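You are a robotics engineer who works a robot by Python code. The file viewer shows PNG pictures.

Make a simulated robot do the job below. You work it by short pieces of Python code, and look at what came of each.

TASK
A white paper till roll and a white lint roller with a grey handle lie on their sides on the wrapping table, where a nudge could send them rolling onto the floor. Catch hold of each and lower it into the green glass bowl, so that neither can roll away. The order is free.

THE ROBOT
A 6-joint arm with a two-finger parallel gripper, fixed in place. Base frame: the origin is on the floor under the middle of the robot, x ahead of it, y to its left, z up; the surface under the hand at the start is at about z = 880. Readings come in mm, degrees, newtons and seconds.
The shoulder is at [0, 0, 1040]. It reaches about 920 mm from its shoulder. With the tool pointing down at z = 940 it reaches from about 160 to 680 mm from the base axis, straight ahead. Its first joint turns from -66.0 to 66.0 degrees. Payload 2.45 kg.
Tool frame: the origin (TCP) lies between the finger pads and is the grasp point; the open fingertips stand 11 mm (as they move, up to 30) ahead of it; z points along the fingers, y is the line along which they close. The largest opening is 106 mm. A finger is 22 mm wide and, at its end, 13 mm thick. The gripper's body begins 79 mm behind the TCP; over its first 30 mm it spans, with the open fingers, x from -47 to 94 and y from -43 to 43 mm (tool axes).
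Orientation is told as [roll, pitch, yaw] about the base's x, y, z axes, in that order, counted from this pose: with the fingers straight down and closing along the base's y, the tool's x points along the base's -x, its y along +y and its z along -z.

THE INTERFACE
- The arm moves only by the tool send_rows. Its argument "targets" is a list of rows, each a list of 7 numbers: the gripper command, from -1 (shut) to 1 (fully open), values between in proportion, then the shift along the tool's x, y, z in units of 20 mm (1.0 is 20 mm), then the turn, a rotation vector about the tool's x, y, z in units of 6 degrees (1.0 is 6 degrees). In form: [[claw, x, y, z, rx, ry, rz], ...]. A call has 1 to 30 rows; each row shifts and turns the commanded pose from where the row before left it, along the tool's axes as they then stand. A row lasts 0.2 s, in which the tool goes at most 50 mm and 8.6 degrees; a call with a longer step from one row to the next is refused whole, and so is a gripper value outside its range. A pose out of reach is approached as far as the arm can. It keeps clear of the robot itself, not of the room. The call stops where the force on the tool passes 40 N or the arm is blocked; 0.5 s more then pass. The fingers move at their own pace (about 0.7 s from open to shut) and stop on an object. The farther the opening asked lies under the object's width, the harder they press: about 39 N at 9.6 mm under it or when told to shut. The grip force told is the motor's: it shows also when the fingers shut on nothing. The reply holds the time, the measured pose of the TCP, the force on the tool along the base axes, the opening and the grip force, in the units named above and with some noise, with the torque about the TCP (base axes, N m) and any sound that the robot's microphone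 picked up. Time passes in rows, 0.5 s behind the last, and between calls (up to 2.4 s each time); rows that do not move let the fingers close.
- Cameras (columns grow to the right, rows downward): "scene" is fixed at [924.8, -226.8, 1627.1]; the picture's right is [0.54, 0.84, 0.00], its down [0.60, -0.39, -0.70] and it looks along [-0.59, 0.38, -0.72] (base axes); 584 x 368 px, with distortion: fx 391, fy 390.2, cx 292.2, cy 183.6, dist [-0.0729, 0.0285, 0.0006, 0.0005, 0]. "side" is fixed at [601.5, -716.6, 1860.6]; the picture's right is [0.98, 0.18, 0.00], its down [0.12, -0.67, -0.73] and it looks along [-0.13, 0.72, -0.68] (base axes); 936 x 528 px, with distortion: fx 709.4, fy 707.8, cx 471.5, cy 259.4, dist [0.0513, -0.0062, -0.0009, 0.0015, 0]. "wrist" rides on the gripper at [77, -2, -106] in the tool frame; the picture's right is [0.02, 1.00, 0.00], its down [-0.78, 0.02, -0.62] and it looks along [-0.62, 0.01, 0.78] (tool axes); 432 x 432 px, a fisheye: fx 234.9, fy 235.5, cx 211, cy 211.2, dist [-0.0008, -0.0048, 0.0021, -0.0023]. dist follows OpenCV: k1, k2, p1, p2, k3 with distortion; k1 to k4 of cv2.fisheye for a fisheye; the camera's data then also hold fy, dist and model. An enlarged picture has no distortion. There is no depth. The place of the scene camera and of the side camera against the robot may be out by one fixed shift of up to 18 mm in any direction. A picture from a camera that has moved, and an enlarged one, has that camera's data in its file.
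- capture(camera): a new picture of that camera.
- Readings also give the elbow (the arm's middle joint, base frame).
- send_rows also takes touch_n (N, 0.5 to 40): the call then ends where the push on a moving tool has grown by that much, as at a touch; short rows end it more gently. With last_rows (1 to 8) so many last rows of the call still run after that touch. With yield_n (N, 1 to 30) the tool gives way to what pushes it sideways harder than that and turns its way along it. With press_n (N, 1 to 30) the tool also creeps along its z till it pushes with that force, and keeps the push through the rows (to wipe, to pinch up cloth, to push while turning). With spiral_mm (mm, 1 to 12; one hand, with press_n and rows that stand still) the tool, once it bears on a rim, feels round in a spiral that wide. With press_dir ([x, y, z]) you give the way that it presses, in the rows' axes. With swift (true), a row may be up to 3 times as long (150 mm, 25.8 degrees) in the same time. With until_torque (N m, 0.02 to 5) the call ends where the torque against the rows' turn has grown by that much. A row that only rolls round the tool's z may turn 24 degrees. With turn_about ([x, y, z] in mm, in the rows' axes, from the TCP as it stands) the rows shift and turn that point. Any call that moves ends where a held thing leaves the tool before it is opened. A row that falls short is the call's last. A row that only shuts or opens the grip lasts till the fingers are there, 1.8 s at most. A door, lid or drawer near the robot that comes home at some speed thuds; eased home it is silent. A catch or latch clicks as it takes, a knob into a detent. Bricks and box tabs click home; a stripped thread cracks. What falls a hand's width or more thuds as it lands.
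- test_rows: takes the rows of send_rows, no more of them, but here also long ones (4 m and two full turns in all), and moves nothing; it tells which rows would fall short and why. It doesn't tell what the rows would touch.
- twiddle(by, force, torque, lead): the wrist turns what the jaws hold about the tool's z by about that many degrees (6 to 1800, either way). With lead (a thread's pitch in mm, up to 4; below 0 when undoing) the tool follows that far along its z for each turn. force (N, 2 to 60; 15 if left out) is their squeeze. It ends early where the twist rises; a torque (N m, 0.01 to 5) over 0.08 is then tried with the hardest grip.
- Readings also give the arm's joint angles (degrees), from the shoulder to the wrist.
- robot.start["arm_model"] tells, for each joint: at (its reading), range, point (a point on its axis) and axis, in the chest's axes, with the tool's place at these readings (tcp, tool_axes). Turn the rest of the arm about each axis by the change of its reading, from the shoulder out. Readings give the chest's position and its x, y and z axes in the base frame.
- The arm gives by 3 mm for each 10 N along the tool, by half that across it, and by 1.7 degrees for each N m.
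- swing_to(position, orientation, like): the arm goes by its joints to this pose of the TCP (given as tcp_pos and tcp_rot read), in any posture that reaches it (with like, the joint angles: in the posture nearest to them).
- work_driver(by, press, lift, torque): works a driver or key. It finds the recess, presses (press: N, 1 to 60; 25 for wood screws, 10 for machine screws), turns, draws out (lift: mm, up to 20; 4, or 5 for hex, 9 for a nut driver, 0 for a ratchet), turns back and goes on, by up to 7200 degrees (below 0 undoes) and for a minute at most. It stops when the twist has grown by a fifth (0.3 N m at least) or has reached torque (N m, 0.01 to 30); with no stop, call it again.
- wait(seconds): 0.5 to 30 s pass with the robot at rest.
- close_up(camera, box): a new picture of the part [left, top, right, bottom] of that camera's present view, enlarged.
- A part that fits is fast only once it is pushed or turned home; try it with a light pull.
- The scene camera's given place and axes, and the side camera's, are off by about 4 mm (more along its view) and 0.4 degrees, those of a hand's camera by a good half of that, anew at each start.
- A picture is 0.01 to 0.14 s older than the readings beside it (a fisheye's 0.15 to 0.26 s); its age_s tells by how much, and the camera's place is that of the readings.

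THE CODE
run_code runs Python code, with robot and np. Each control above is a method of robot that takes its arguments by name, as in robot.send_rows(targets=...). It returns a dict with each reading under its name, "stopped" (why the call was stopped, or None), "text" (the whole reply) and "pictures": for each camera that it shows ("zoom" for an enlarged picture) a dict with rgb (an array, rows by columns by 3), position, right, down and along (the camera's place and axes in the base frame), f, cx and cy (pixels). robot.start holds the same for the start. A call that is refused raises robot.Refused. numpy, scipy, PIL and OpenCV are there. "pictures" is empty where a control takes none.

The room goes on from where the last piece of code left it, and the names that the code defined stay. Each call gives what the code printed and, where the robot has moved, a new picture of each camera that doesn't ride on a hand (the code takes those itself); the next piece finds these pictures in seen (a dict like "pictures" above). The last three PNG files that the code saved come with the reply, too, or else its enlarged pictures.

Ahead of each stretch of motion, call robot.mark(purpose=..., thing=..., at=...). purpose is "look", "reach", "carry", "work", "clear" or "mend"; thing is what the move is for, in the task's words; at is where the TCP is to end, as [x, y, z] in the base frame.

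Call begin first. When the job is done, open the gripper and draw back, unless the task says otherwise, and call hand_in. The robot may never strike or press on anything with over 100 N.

Request:
begin()

```text
The code runs in /workdir/runs/start0.
time: 0.0
tcp_pos: [424.7, -125.3, 1244.9]
tcp_rot: [-0.1, -0.1, 0.0]
contact_force: [0.4, 0.1, -0.7]
torque: [0.05, -0.02, 0.02]
gripper_width: 105.8
finger_force: 0.1
joint angles: [16.5, 15.8, 0.0, 63.2, 0.0, 90.0, -16.5]
elbow: [78.9, -24.5, 1337.6]
chest position: [-1.1, -0.5, 1040.6]
chest axes: [[1.0, 0.0, 0.0], [0.0, 1.0, 0.0], [0.0, 0.0, 1.0]]
at 0 s; pictures: scene, side
```

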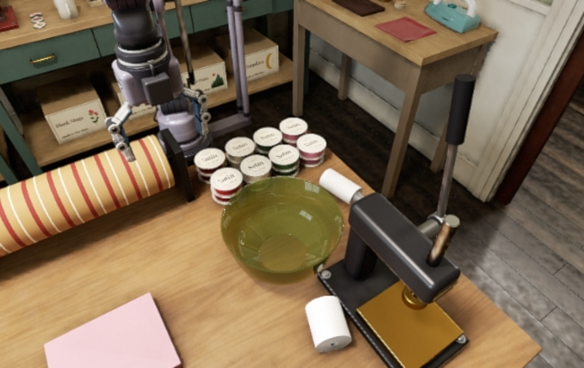

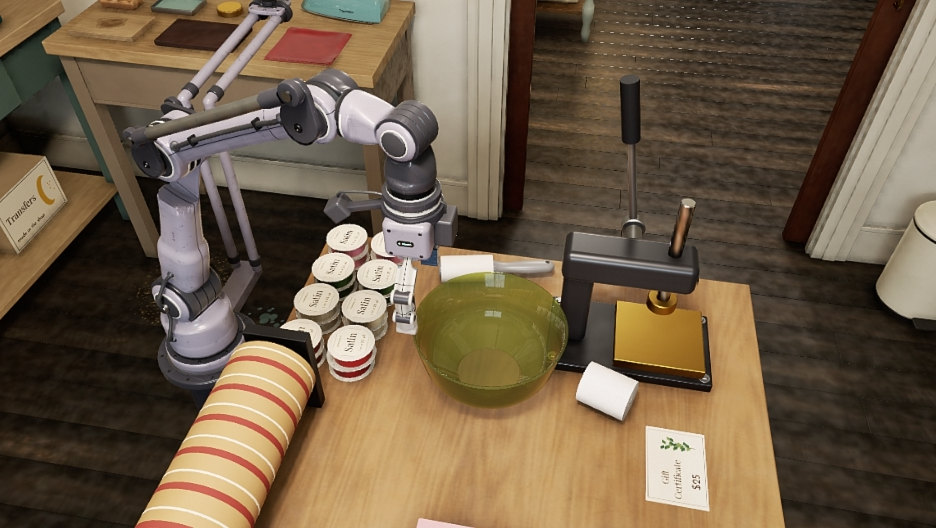

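```python
import cv2
from PIL import Image
print(robot.start.keys())
print(robot.start['arm_model'])
for k,v in robot.start['pictures'].items():
    print(k,{a:b for a,b in v.items() if a!='rgb'})
def save(p,n):
    Image.fromarray(np.asarray(p['rgb']).astype(np.uint8)).save(n)
z1=robot.close_up(camera='side',box=[400,220,680,440])['pictures']['zoom']
z2=robot.close_up(camera='scene',box=[200,150,420,368])['pictures']['zoom']
w0=robot.capture(camera='wrist')['pictures']['wrist']
save(z1,'a.png');save(z2,'b.png');save(w0,'c.png')
for v in (z1,z2,w0): print(v['rgb'].shape,{a:b for a,b in v.items() if a!='rgb'})
```

```text
dict_keys(['stopped', 'text', 'time', 'tcp_pos', 'tcp_rot', 'contact_force', 'torque', 'gripper_width', 'finger_force', 'joint angles', 'elbow', 'chest position', 'chest axes', 'pictures', 'arm_model'])
{'at': [16.54, 15.8, 0.0, 63.23, 0.01, 89.97, -16.54], 'range': [[-64.0, 64.0], [-52.0, 84.0], [0.0, 0.0], [28.0, 167.0], [-164.0, 164.0], [-115.0, 115.0], [-172.0, 172.0]], 'point': [[0.0, 0.0, -115.0], [0.0, 0.0, 0.0], [24.4, -7.3, 90.1], [81.4, -24.2, 300.2], [327.9, -97.4, 429.9], [423.8, -125.8, 429.9], [423.8, -125.8, 365.9]], 'axis': [[0.0, 0.0, -1.0], [0.0, 0.0, 0.0], [0.0, 0.0, 0.0], [0.0, 0.0, 0.0], [0.9586, -0.2846, 0.0], [0.2846, 0.9586, 0.0002], [0.0005, 0.0001, -1.0]], 'slides': [False, False, False, False, False, False, False], 'tcp': [423.9, -125.8, 203.9], 'tool_axes': [[-1.0, -0.0001, -0.0005], [-0.0001, 1.0, 0.0001], [0.0005, 0.0001, -1.0]]}
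scene {'position': array([ 924.8, -226.8, 1627.1]), 'right': array([0.542 , 0.8404, 0.    ]), 'down': array([ 0.6012, -0.3878, -0.6987]), 'along': array([-0.5872,  0.3787, -0.7154]), 'f': 391.0, 'cx': 292.2, 'cy': 183.6, 'fy': 390.2, 'dist': array([-0.0729,  0.0285,  0.0006,  0.0005,  0.    ]), 'model': 'radial', 'age_s': 0.023}
wrist {'position': array([ 347.3, -128.8, 1350.7]), 'right': array([-0.0217,  0.9998,  0.0015]), 'down': array([0.7827, 0.0159, 0.6222]), 'along': array([ 0.622 ,  0.0147, -0.7829]), 'f': 234.9, 'cx': 211.0, 'cy': 211.2, 'fy': 235.5, 'dist': array([-0.0008, -0.0048,  0.0021, -0.0023]), 'model': 'fisheye', 'age_s': 0.196}
side {'position': array([ 601.5, -716.6, 1860.6]), 'right': array([0.9836, 0.1805, 0.    ]), 'down': array([ 0.1231, -0.6707, -0.7314]), 'along': array([-0.1321,  0.7194, -0.6819]), 'f': 709.4, 'cx': 471.5, 'cy': 259.4, 'fy': 707.8, 'dist': array([ 0.0513, -0.0062, -0.0009,  0.0015,  0.    ]), 'model': 'radial', 'age_s': 0.047}
(526, 936, 3) {'position': array([ 601.5, -716.6, 1860.6]), 'right': array([0.9836, 0.1805, 0.    ]), 'down': array([ 0.1231, -0.6707, -0.7314]), 'along': array([-0.1321,  0.7194, -0.6819]), 'f': 1695.3, 'cx': 305.6, 'cy': 94.2, 'age_s': 0.047}
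(372, 584, 3) {'position': array([ 924.8, -226.8, 1627.1]), 'right': array([0.542 , 0.8404, 0.    ]), 'down': array([ 0.6012, -0.3878, -0.6987]), 'along': array([-0.5872,  0.3787, -0.7154]), 'f': 654.0, 'cx': 261.4, 'cy': 56.7, 'age_s': 0.023}
(432, 432, 3) {'position': array([ 347.3, -128.8, 1350.7]), 'right': array([-0.0217,  0.9998,  0.0015]), 'down': array([0.7827, 0.0159, 0.6222]), 'along': array([ 0.622 ,  0.0147, -0.7829]), 'f': 234.9, 'cx': 211.0, 'cy': 211.2, 'fy': 235.5, 'dist': array([-0.0008, -0.0048,  0.0021, -0.0023]), 'model': 'fisheye', 'age_s': 0.196}
at 0 s; pictures: a.png, b.png, c.png
```

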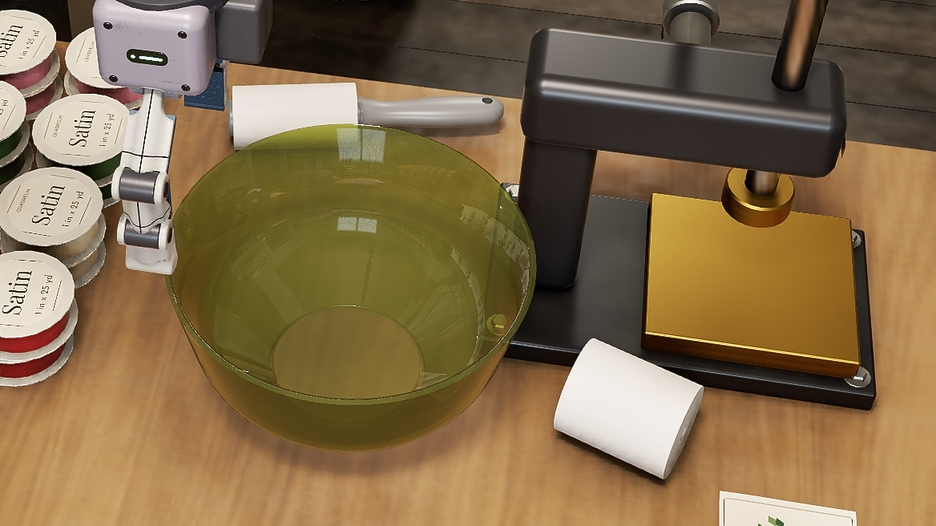

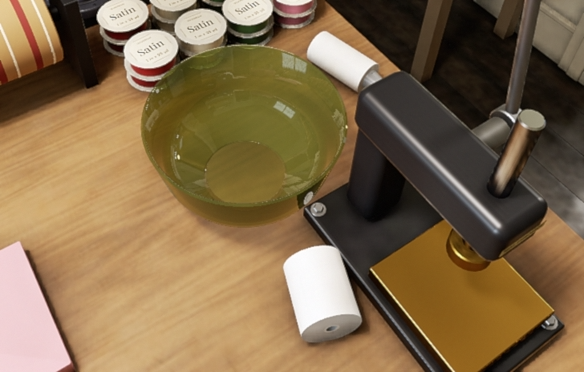

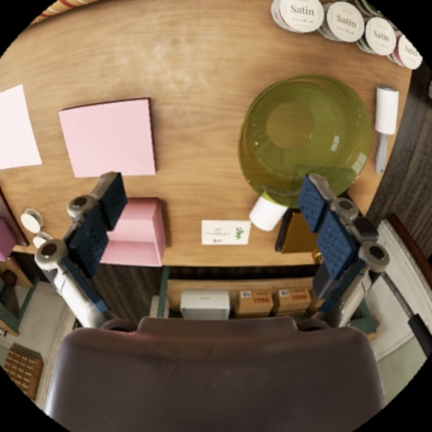

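```python
def ray(p,u,v):
    K=np.array([[p['f'],0,p['cx']],[0,p.get('fy',p['f']),p['cy']],[0,0,1.]])
    pt=np.array([[[u,v]]],float)
    m=p.get('model')
    if m=='fisheye': q=cv2.fisheye.undistortPoints(pt,K,np.array(p['dist'],float))[0,0]
    elif m=='radial': q=cv2.undistortPoints(pt,K,np.array(p['dist'],float))[0,0]
    else: q=[(u-p['cx'])/p['f'],(v-p['cy'])/p.get('fy',p['f'])]
    d=q[0]*np.array(p['right'])+q[1]*np.array(p['down'])+np.array(p['along'])
    return np.array(p['position'],float),d/np.linalg.norm(d)
def proj(p,X):
    X=np.atleast_2d(np.array(X,float))
    R=np.array([p['right'],p['down'],p['along']])
    c=(X-p['position'])@R.T
    K=np.array([[p['f'],0,p['cx']],[0,p.get('fy',p['f']),p['cy']],[0,0,1.]])
    m=p.get('model')
    if m=='fisheye': return cv2.fisheye.projectPoints(c[:,None,:],np.zeros(3),np.zeros(3),K,np.array(p['dist'],float))[0][:,0]
    return cv2.projectPoints(c,np.zeros(3),np.zeros(3),K,np.array(p['dist'],float) if m else None)[0][:,0]
def onz(p,u,v,z):
    o,d=ray(p,u,v); return o+d*(z-o[2])/d[2]
def tri(*obs):
    A=np.zeros((3,3));b=np.zeros(3);rs=[ray(*o) for o in obs]
    for o,d in rs:
        M=np.eye(3)-np.outer(d,d);A+=M;b+=M@o
    X=np.linalg.solve(A,b)
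    return X.round(1),[round(np.linalg.norm(np.cross(X-o,d)),1) for o,d in rs]
def zoom(c,b): return robot.close_up(camera=c,box=b)['pictures']['zoom']
t1=zoom('side',[530,345,686,433]); t2=zoom('scene',[280,290,378,358]); t3=zoom('wrist',[230,175,302,247])
save(t1,'a.png');save(t2,'b.png');save(t3,'c.png')
```

```text
at 0 s; pictures: a.png, b.png, c.png
```

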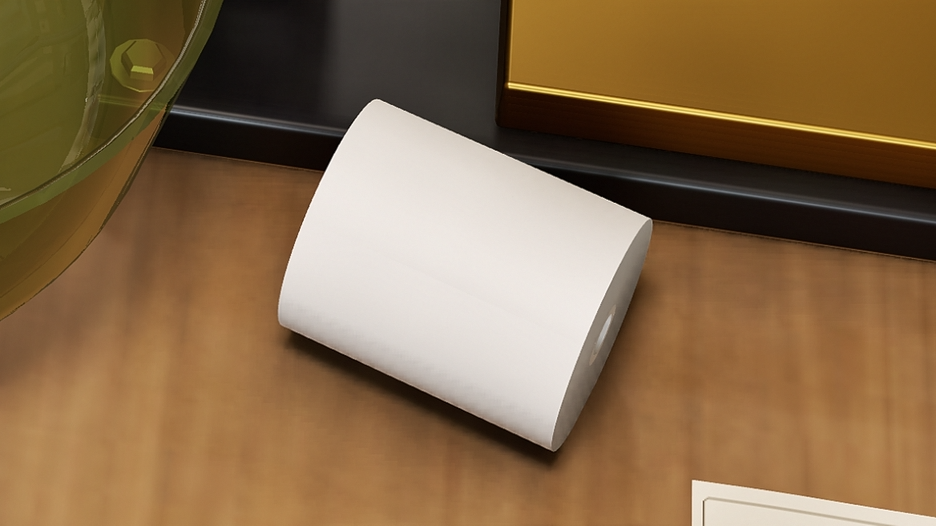

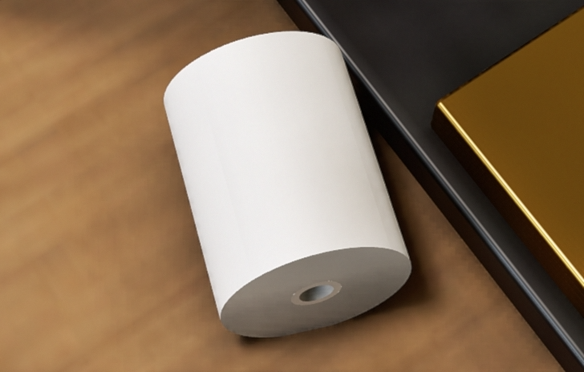

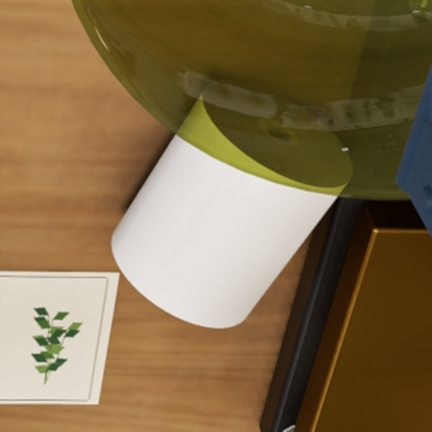

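```python
l1=zoom('side',[420,225,576,313]); l2=zoom('scene',[295,155,393,217]); l3=zoom('wrist',[330,78,430,178])
save(l1,'a.png');save(l2,'b.png');save(l3,'c.png')
```

```text
at 0 s; pictures: a.png, b.png, c.png
```

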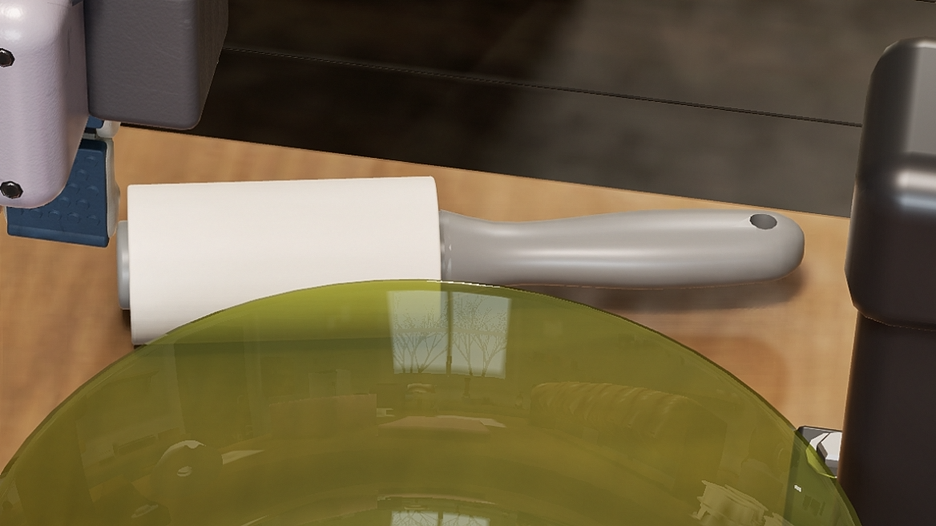

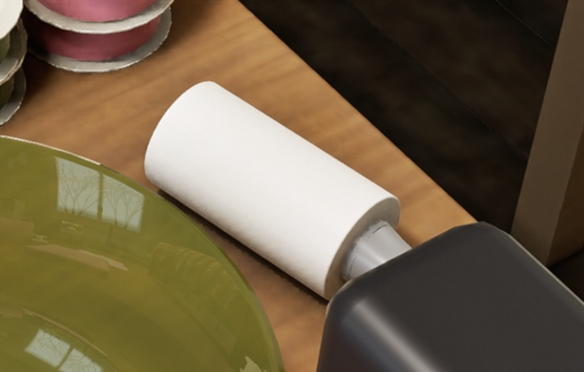

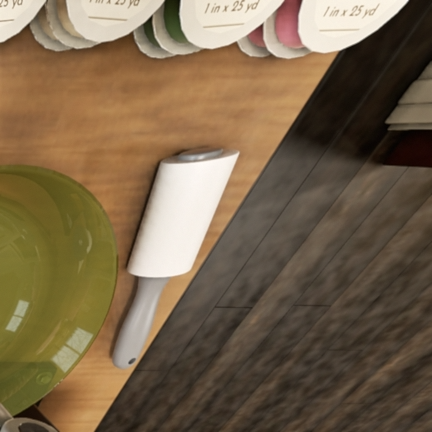

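```python
print('till end', tri((t1,602,336),(t2,317,293)))
print('gold corner', tri((t1,507,85),(t2,438,104)), tri((t1,507,85),(t3,373,229)),tri((t2,438,104),(t3,373,229)))
print('card corner', tri((t1,692,480),(t3,119,272)), onz(t1,692,480,880), onz(t3,119,272,880))
print('lint hole', tri((l1,763,221),(l3,132,361)))
print('lint end', tri((l1,441,255),(l2,364,252)))
c1=zoom('side',[330,150,520,350]); c2=zoom('scene',[90,70,230,170]); c3=zoom('wrist',[40,70,280,280])
save(c1,'a.png');save(c2,'b.png');save(c3,'c.png')
```

```text
till end (array([728.8, -10.5, 924.3]), [np.float64(1.5), np.float64(1.5)])
gold corner (array([700.2,  64.8, 931.2]), [np.float64(1.9), np.float64(1.9)]) (array([702. ,  88.6, 906.5]), [np.float64(0.8), np.float64(0.8)]) (array([694.8,  77.9, 914.1]), [np.float64(7.0), np.float64(7.0)])
card corner (array([761.2, -10.1, 868.9]), [np.float64(1.1), np.float64(1.1)]) [758.81022924 -19.08049455 880.        ] [752.6259708  -11.93263047 880.        ]
lint hole (array([564.4, 324. , 895.8]), [np.float64(2.1), np.float64(2.1)])
lint end (array([466.2, 257.1, 919.9]), [np.float64(2.5), np.float64(2.5)])
at 0 s; pictures: a.png, b.png, c.png
```

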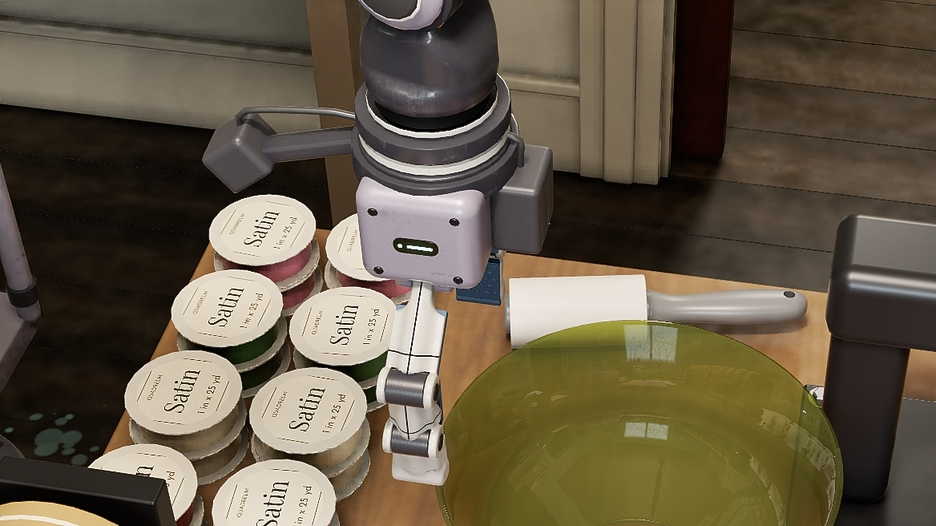

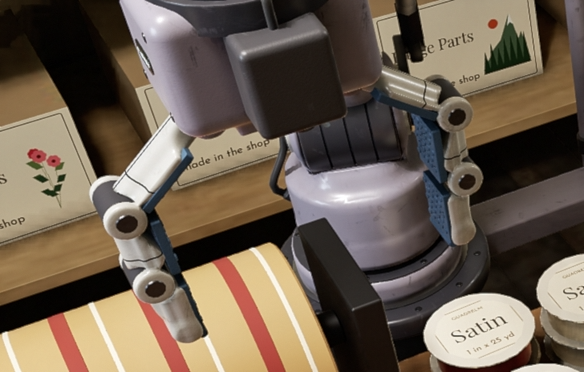

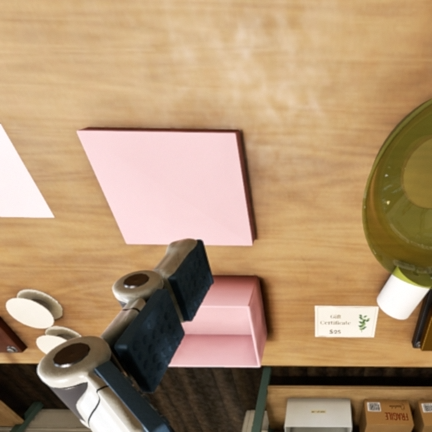

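```python
def draw(p,pts,n,col=(255,0,0),sc=1,r=2):
    im=np.ascontiguousarray(np.asarray(p['rgb']).astype(np.uint8))
    if sc!=1: im=cv2.resize(im,None,fx=sc,fy=sc,interpolation=cv2.INTER_CUBIC)
    for u,v in proj(p,pts):
        if abs(u)<5000 and abs(v)<5000: cv2.circle(im,(int(round((u+.5)*sc-.5)),int(round((v+.5)*sc-.5))),r,col,-1)
    Image.fromarray(im).save(n)
T=np.array(robot.start['tcp_pos'])
tips=[T+[a,b,-11] for a in(-11,11) for b in(-53,53)]
f1=zoom('side',[330,250,486,340]); f2=zoom('scene',[95,100,225,175])
draw(f1,tips,'a.png');draw(f2,tips,'b.png',sc=2)
print(np.array(tips));print(proj(f1,tips));print(proj(f2,tips))
draw(w0,tips,'c.png',sc=2)
```

```text
[[ 413.7 -178.3 1233.9]
 [ 413.7  -72.3 1233.9]
 [ 435.7 -178.3 1233.9]
 [ 435.7  -72.3 1233.9]]
[[406.13634314 420.58909759]
 [528.52872744  68.88943874]
 [511.66606473 435.25488917]
 [625.63166215  81.21017364]]
[[206.43925864 245.38170372]
 [485.6076007  145.1265339 ]
 [226.2758164  280.55547805]
 [509.92598866 175.98280901]]
at 0 s; pictures: a.png, b.png, c.png
```

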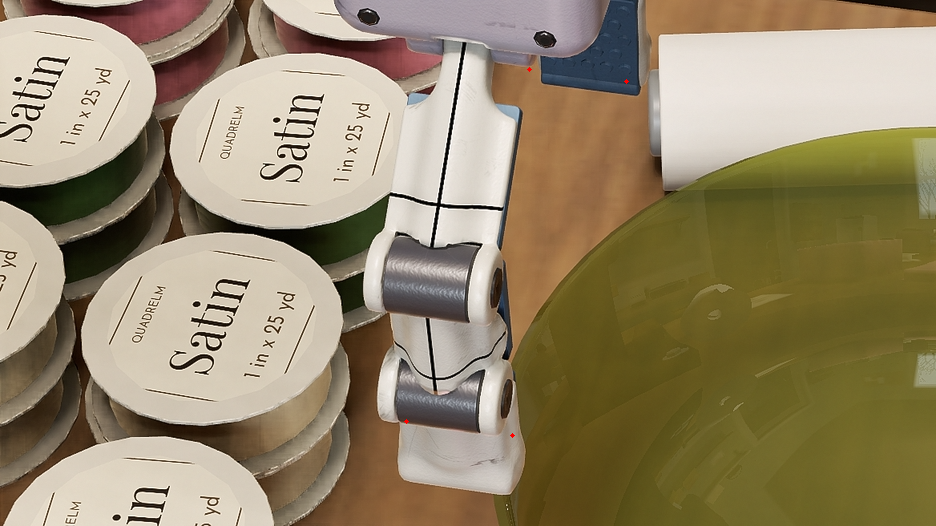

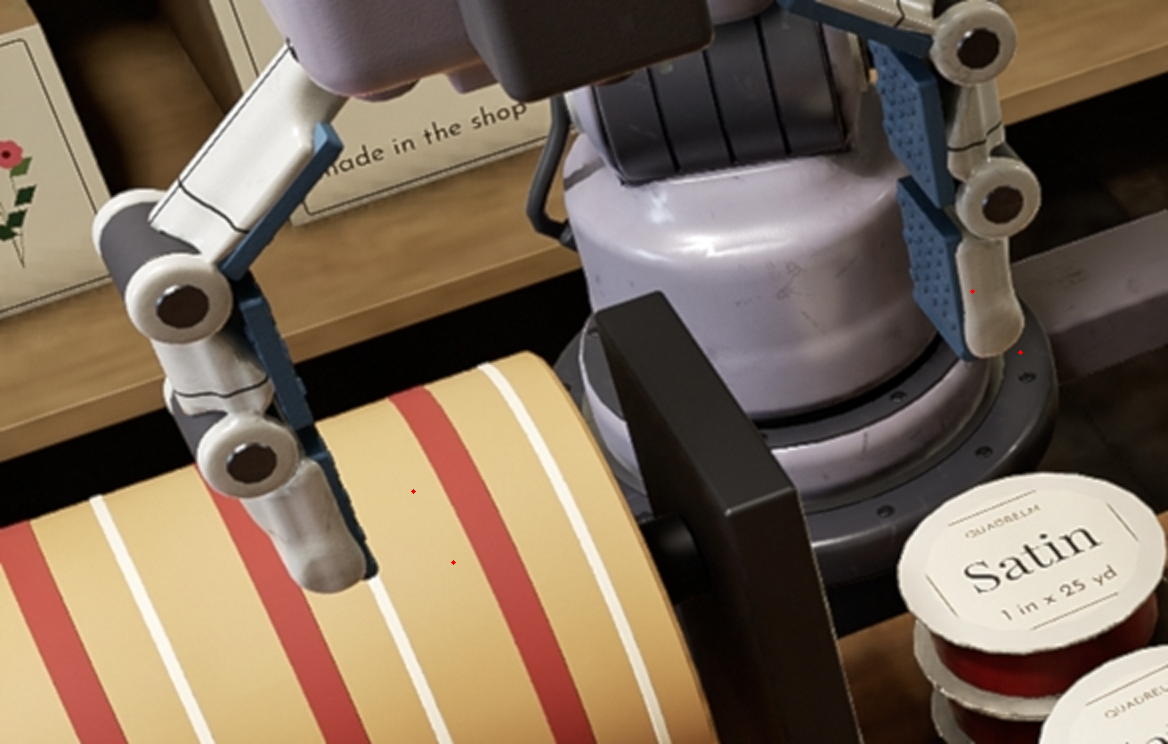

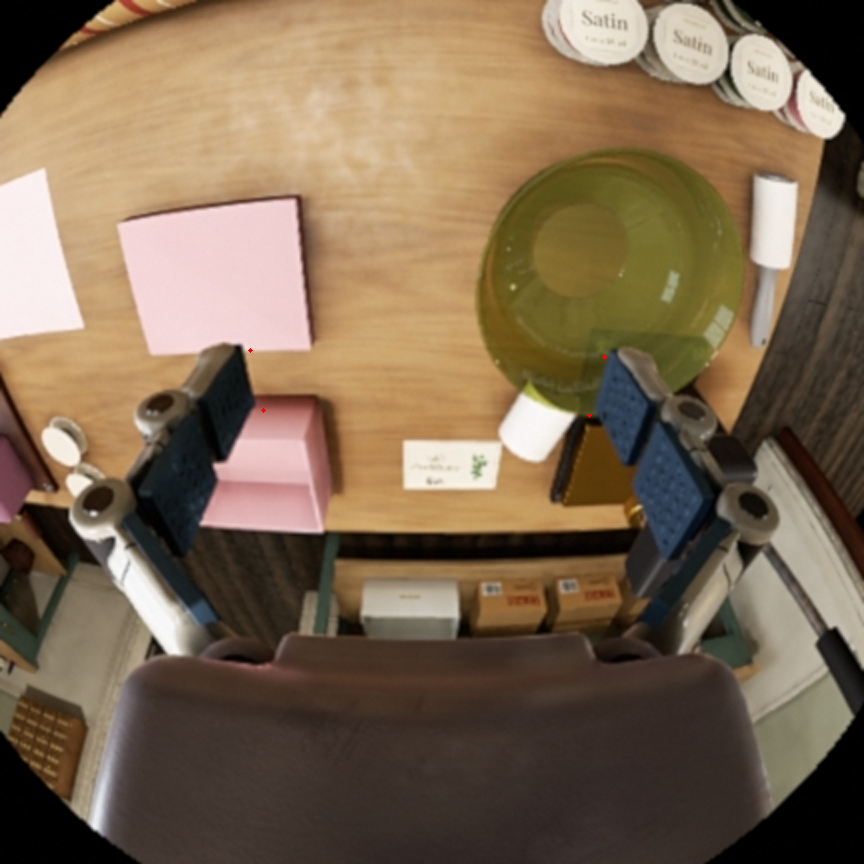

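```python
p1=zoom('side',[400,340,730,528]); p2=zoom('scene',[30,260,200,368]); p3=zoom('wrist',[50,85,170,190])
for p,n,s in((p1,'a.png',1),(p2,'b.png',1),(p3,'c.png',2)): draw(p,[[0,0,-5000]],n,sc=s)
```

```text
at 0 s; pictures: a.png, b.png, c.png
```

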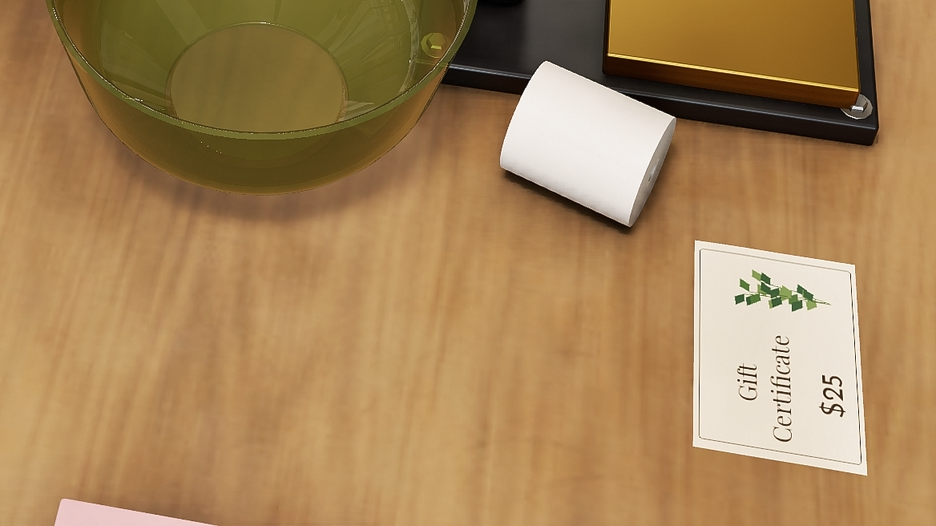

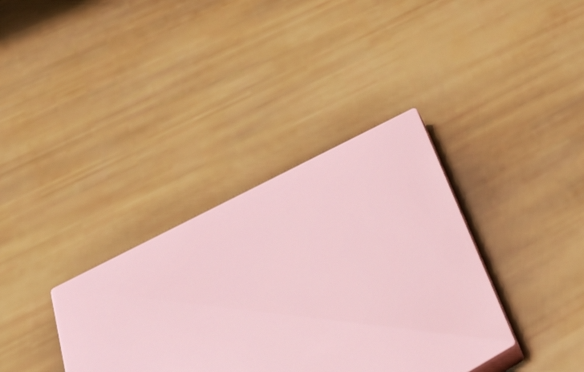

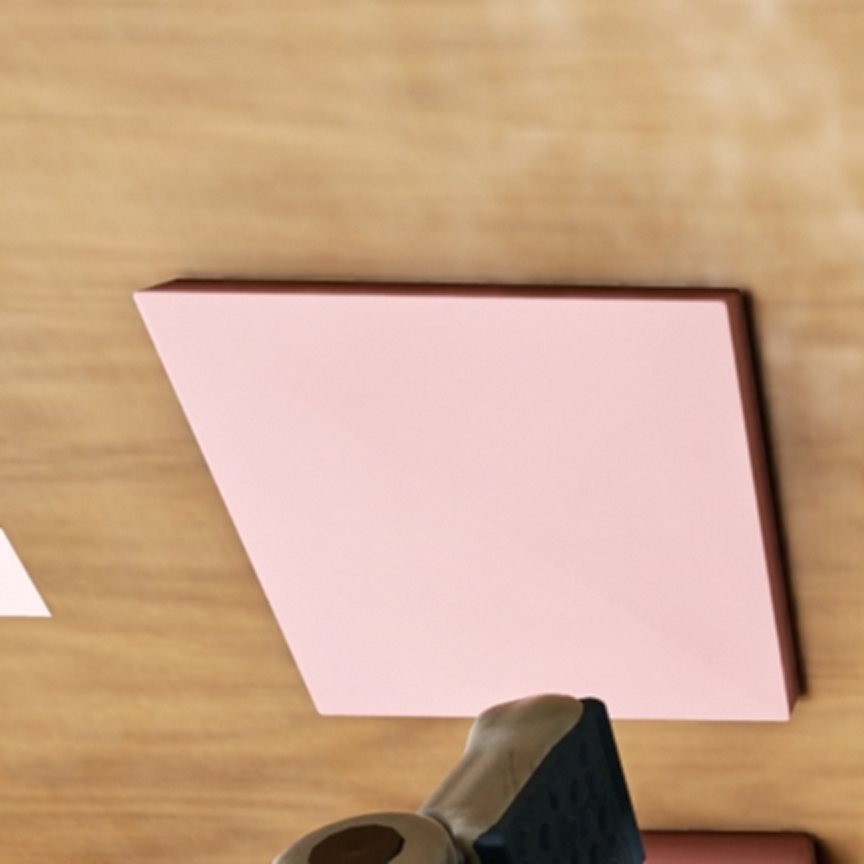

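```python
s1=zoom('side',[260,215,420,390]); s2=zoom('scene',[190,110,340,210]); s3=zoom('wrist',[265,0,375,70])
for p,n,s in((s1,'a.png',2),(s2,'b.png',2),(s3,'c.png',2)): draw(p,[[0,0,-5000]],n,sc=s)
```

```text
at 0 s; pictures: a.png, b.png, c.png
```

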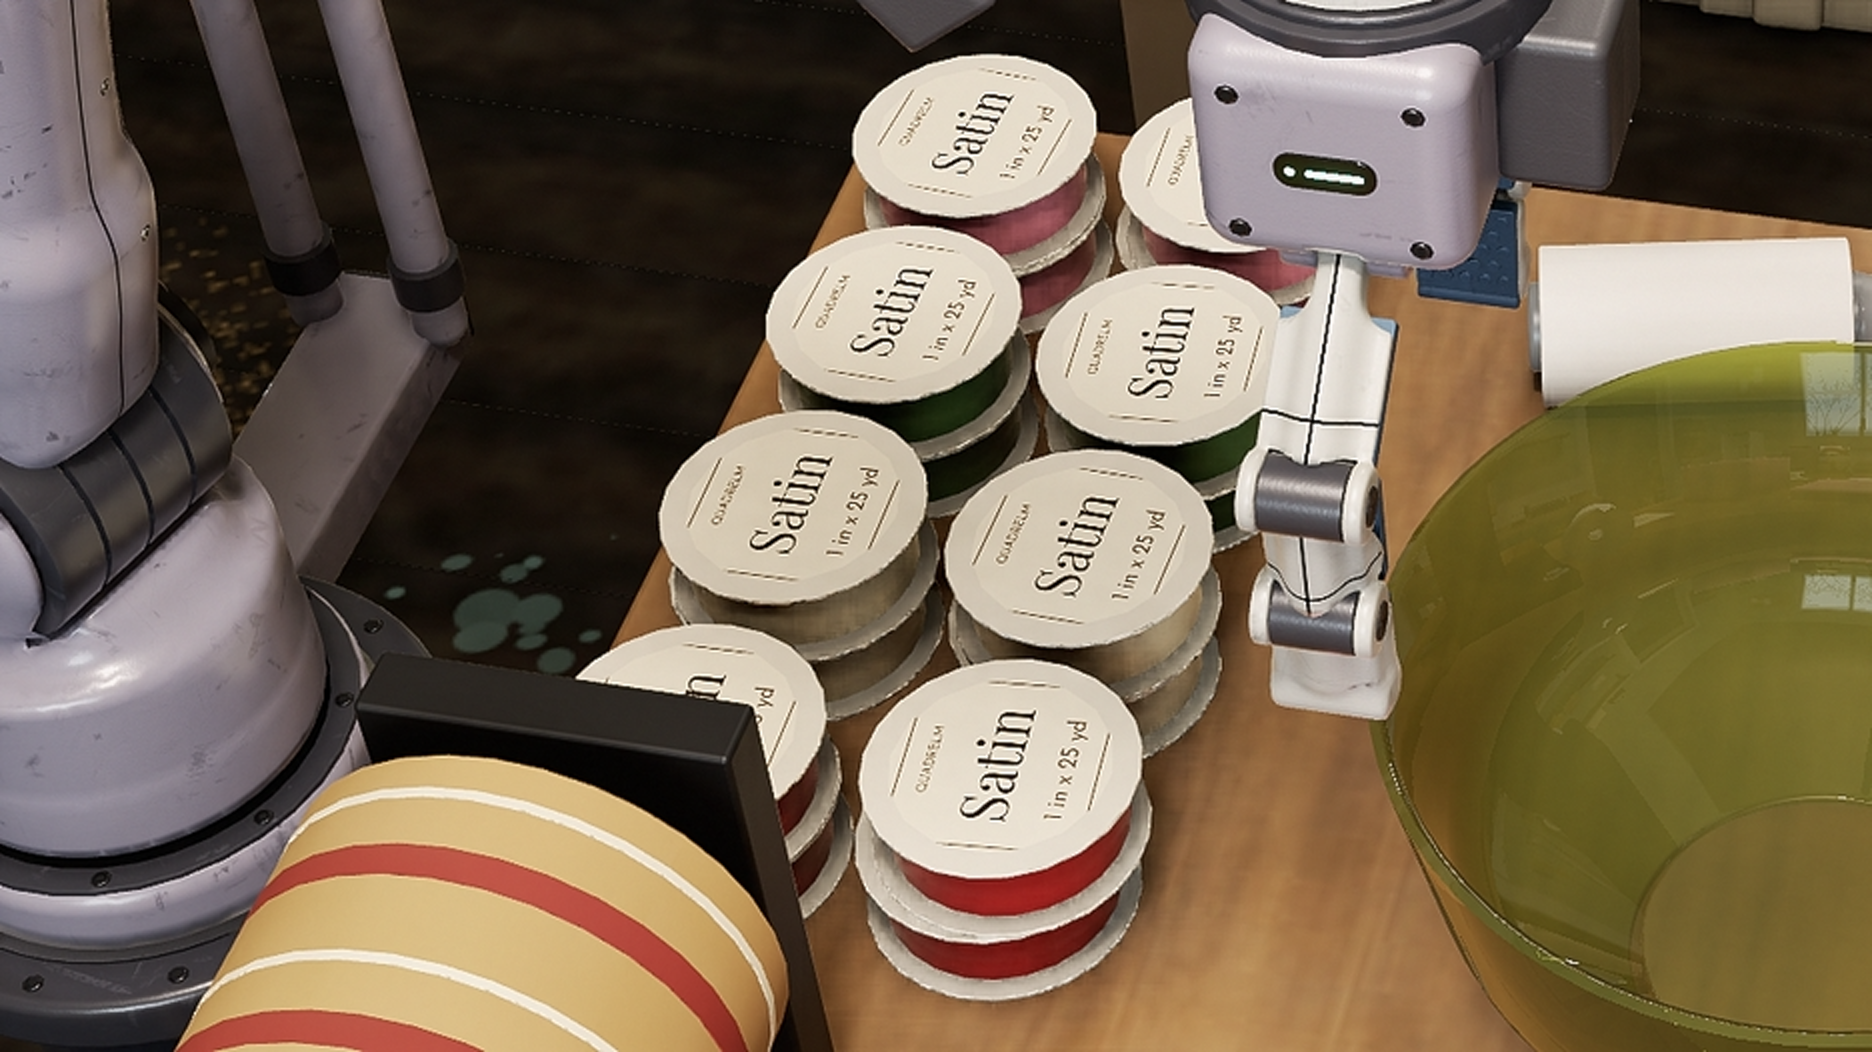

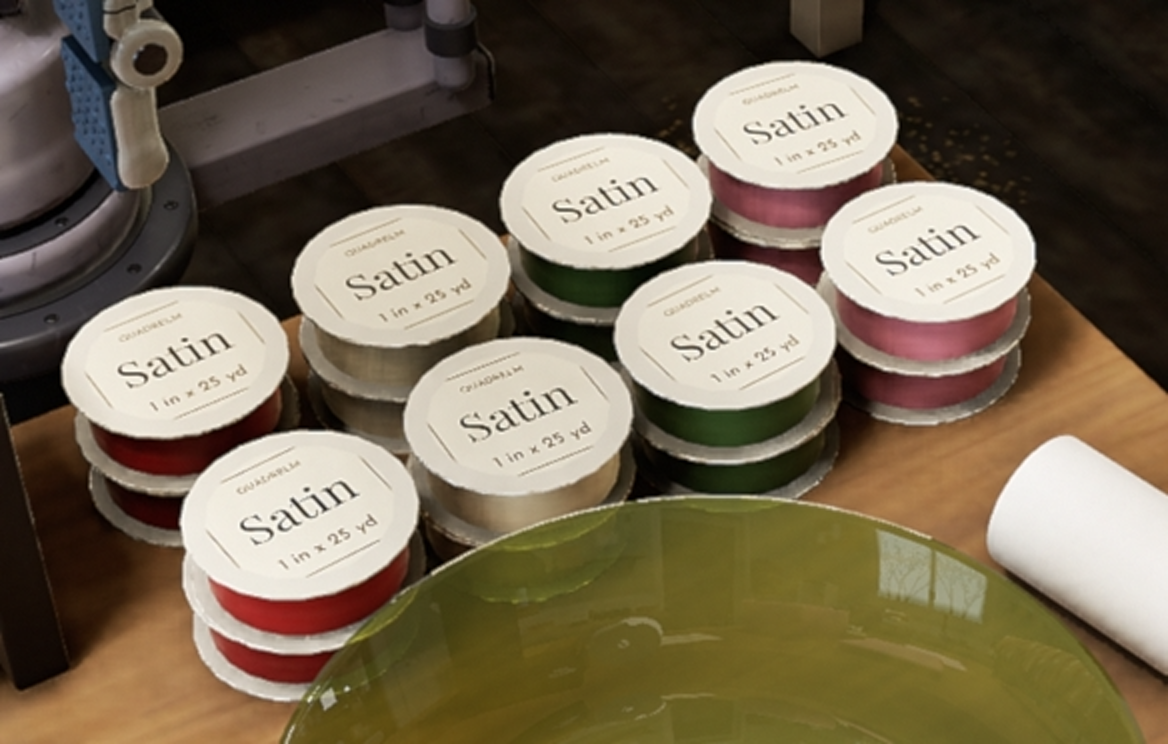

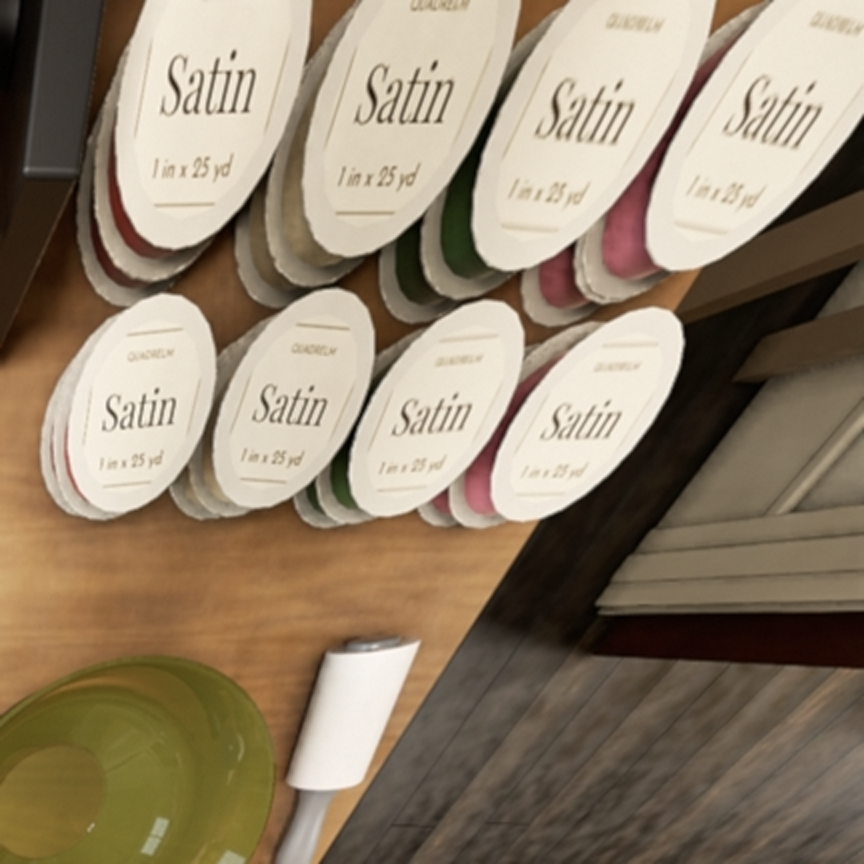

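```python
g1=zoom('side',[530,60,780,410]); g2=zoom('scene',[300,60,560,368]); g3=zoom('wrist',[195,195,325,275])
for p,n,s in((g1,'a.png',2),(g2,'b.png',3),(g3,'c.png',2)): draw(p,[[0,0,-5000]],n,sc=s)
```

```text
at 0 s; pictures: a.png, b.png, c.png
```

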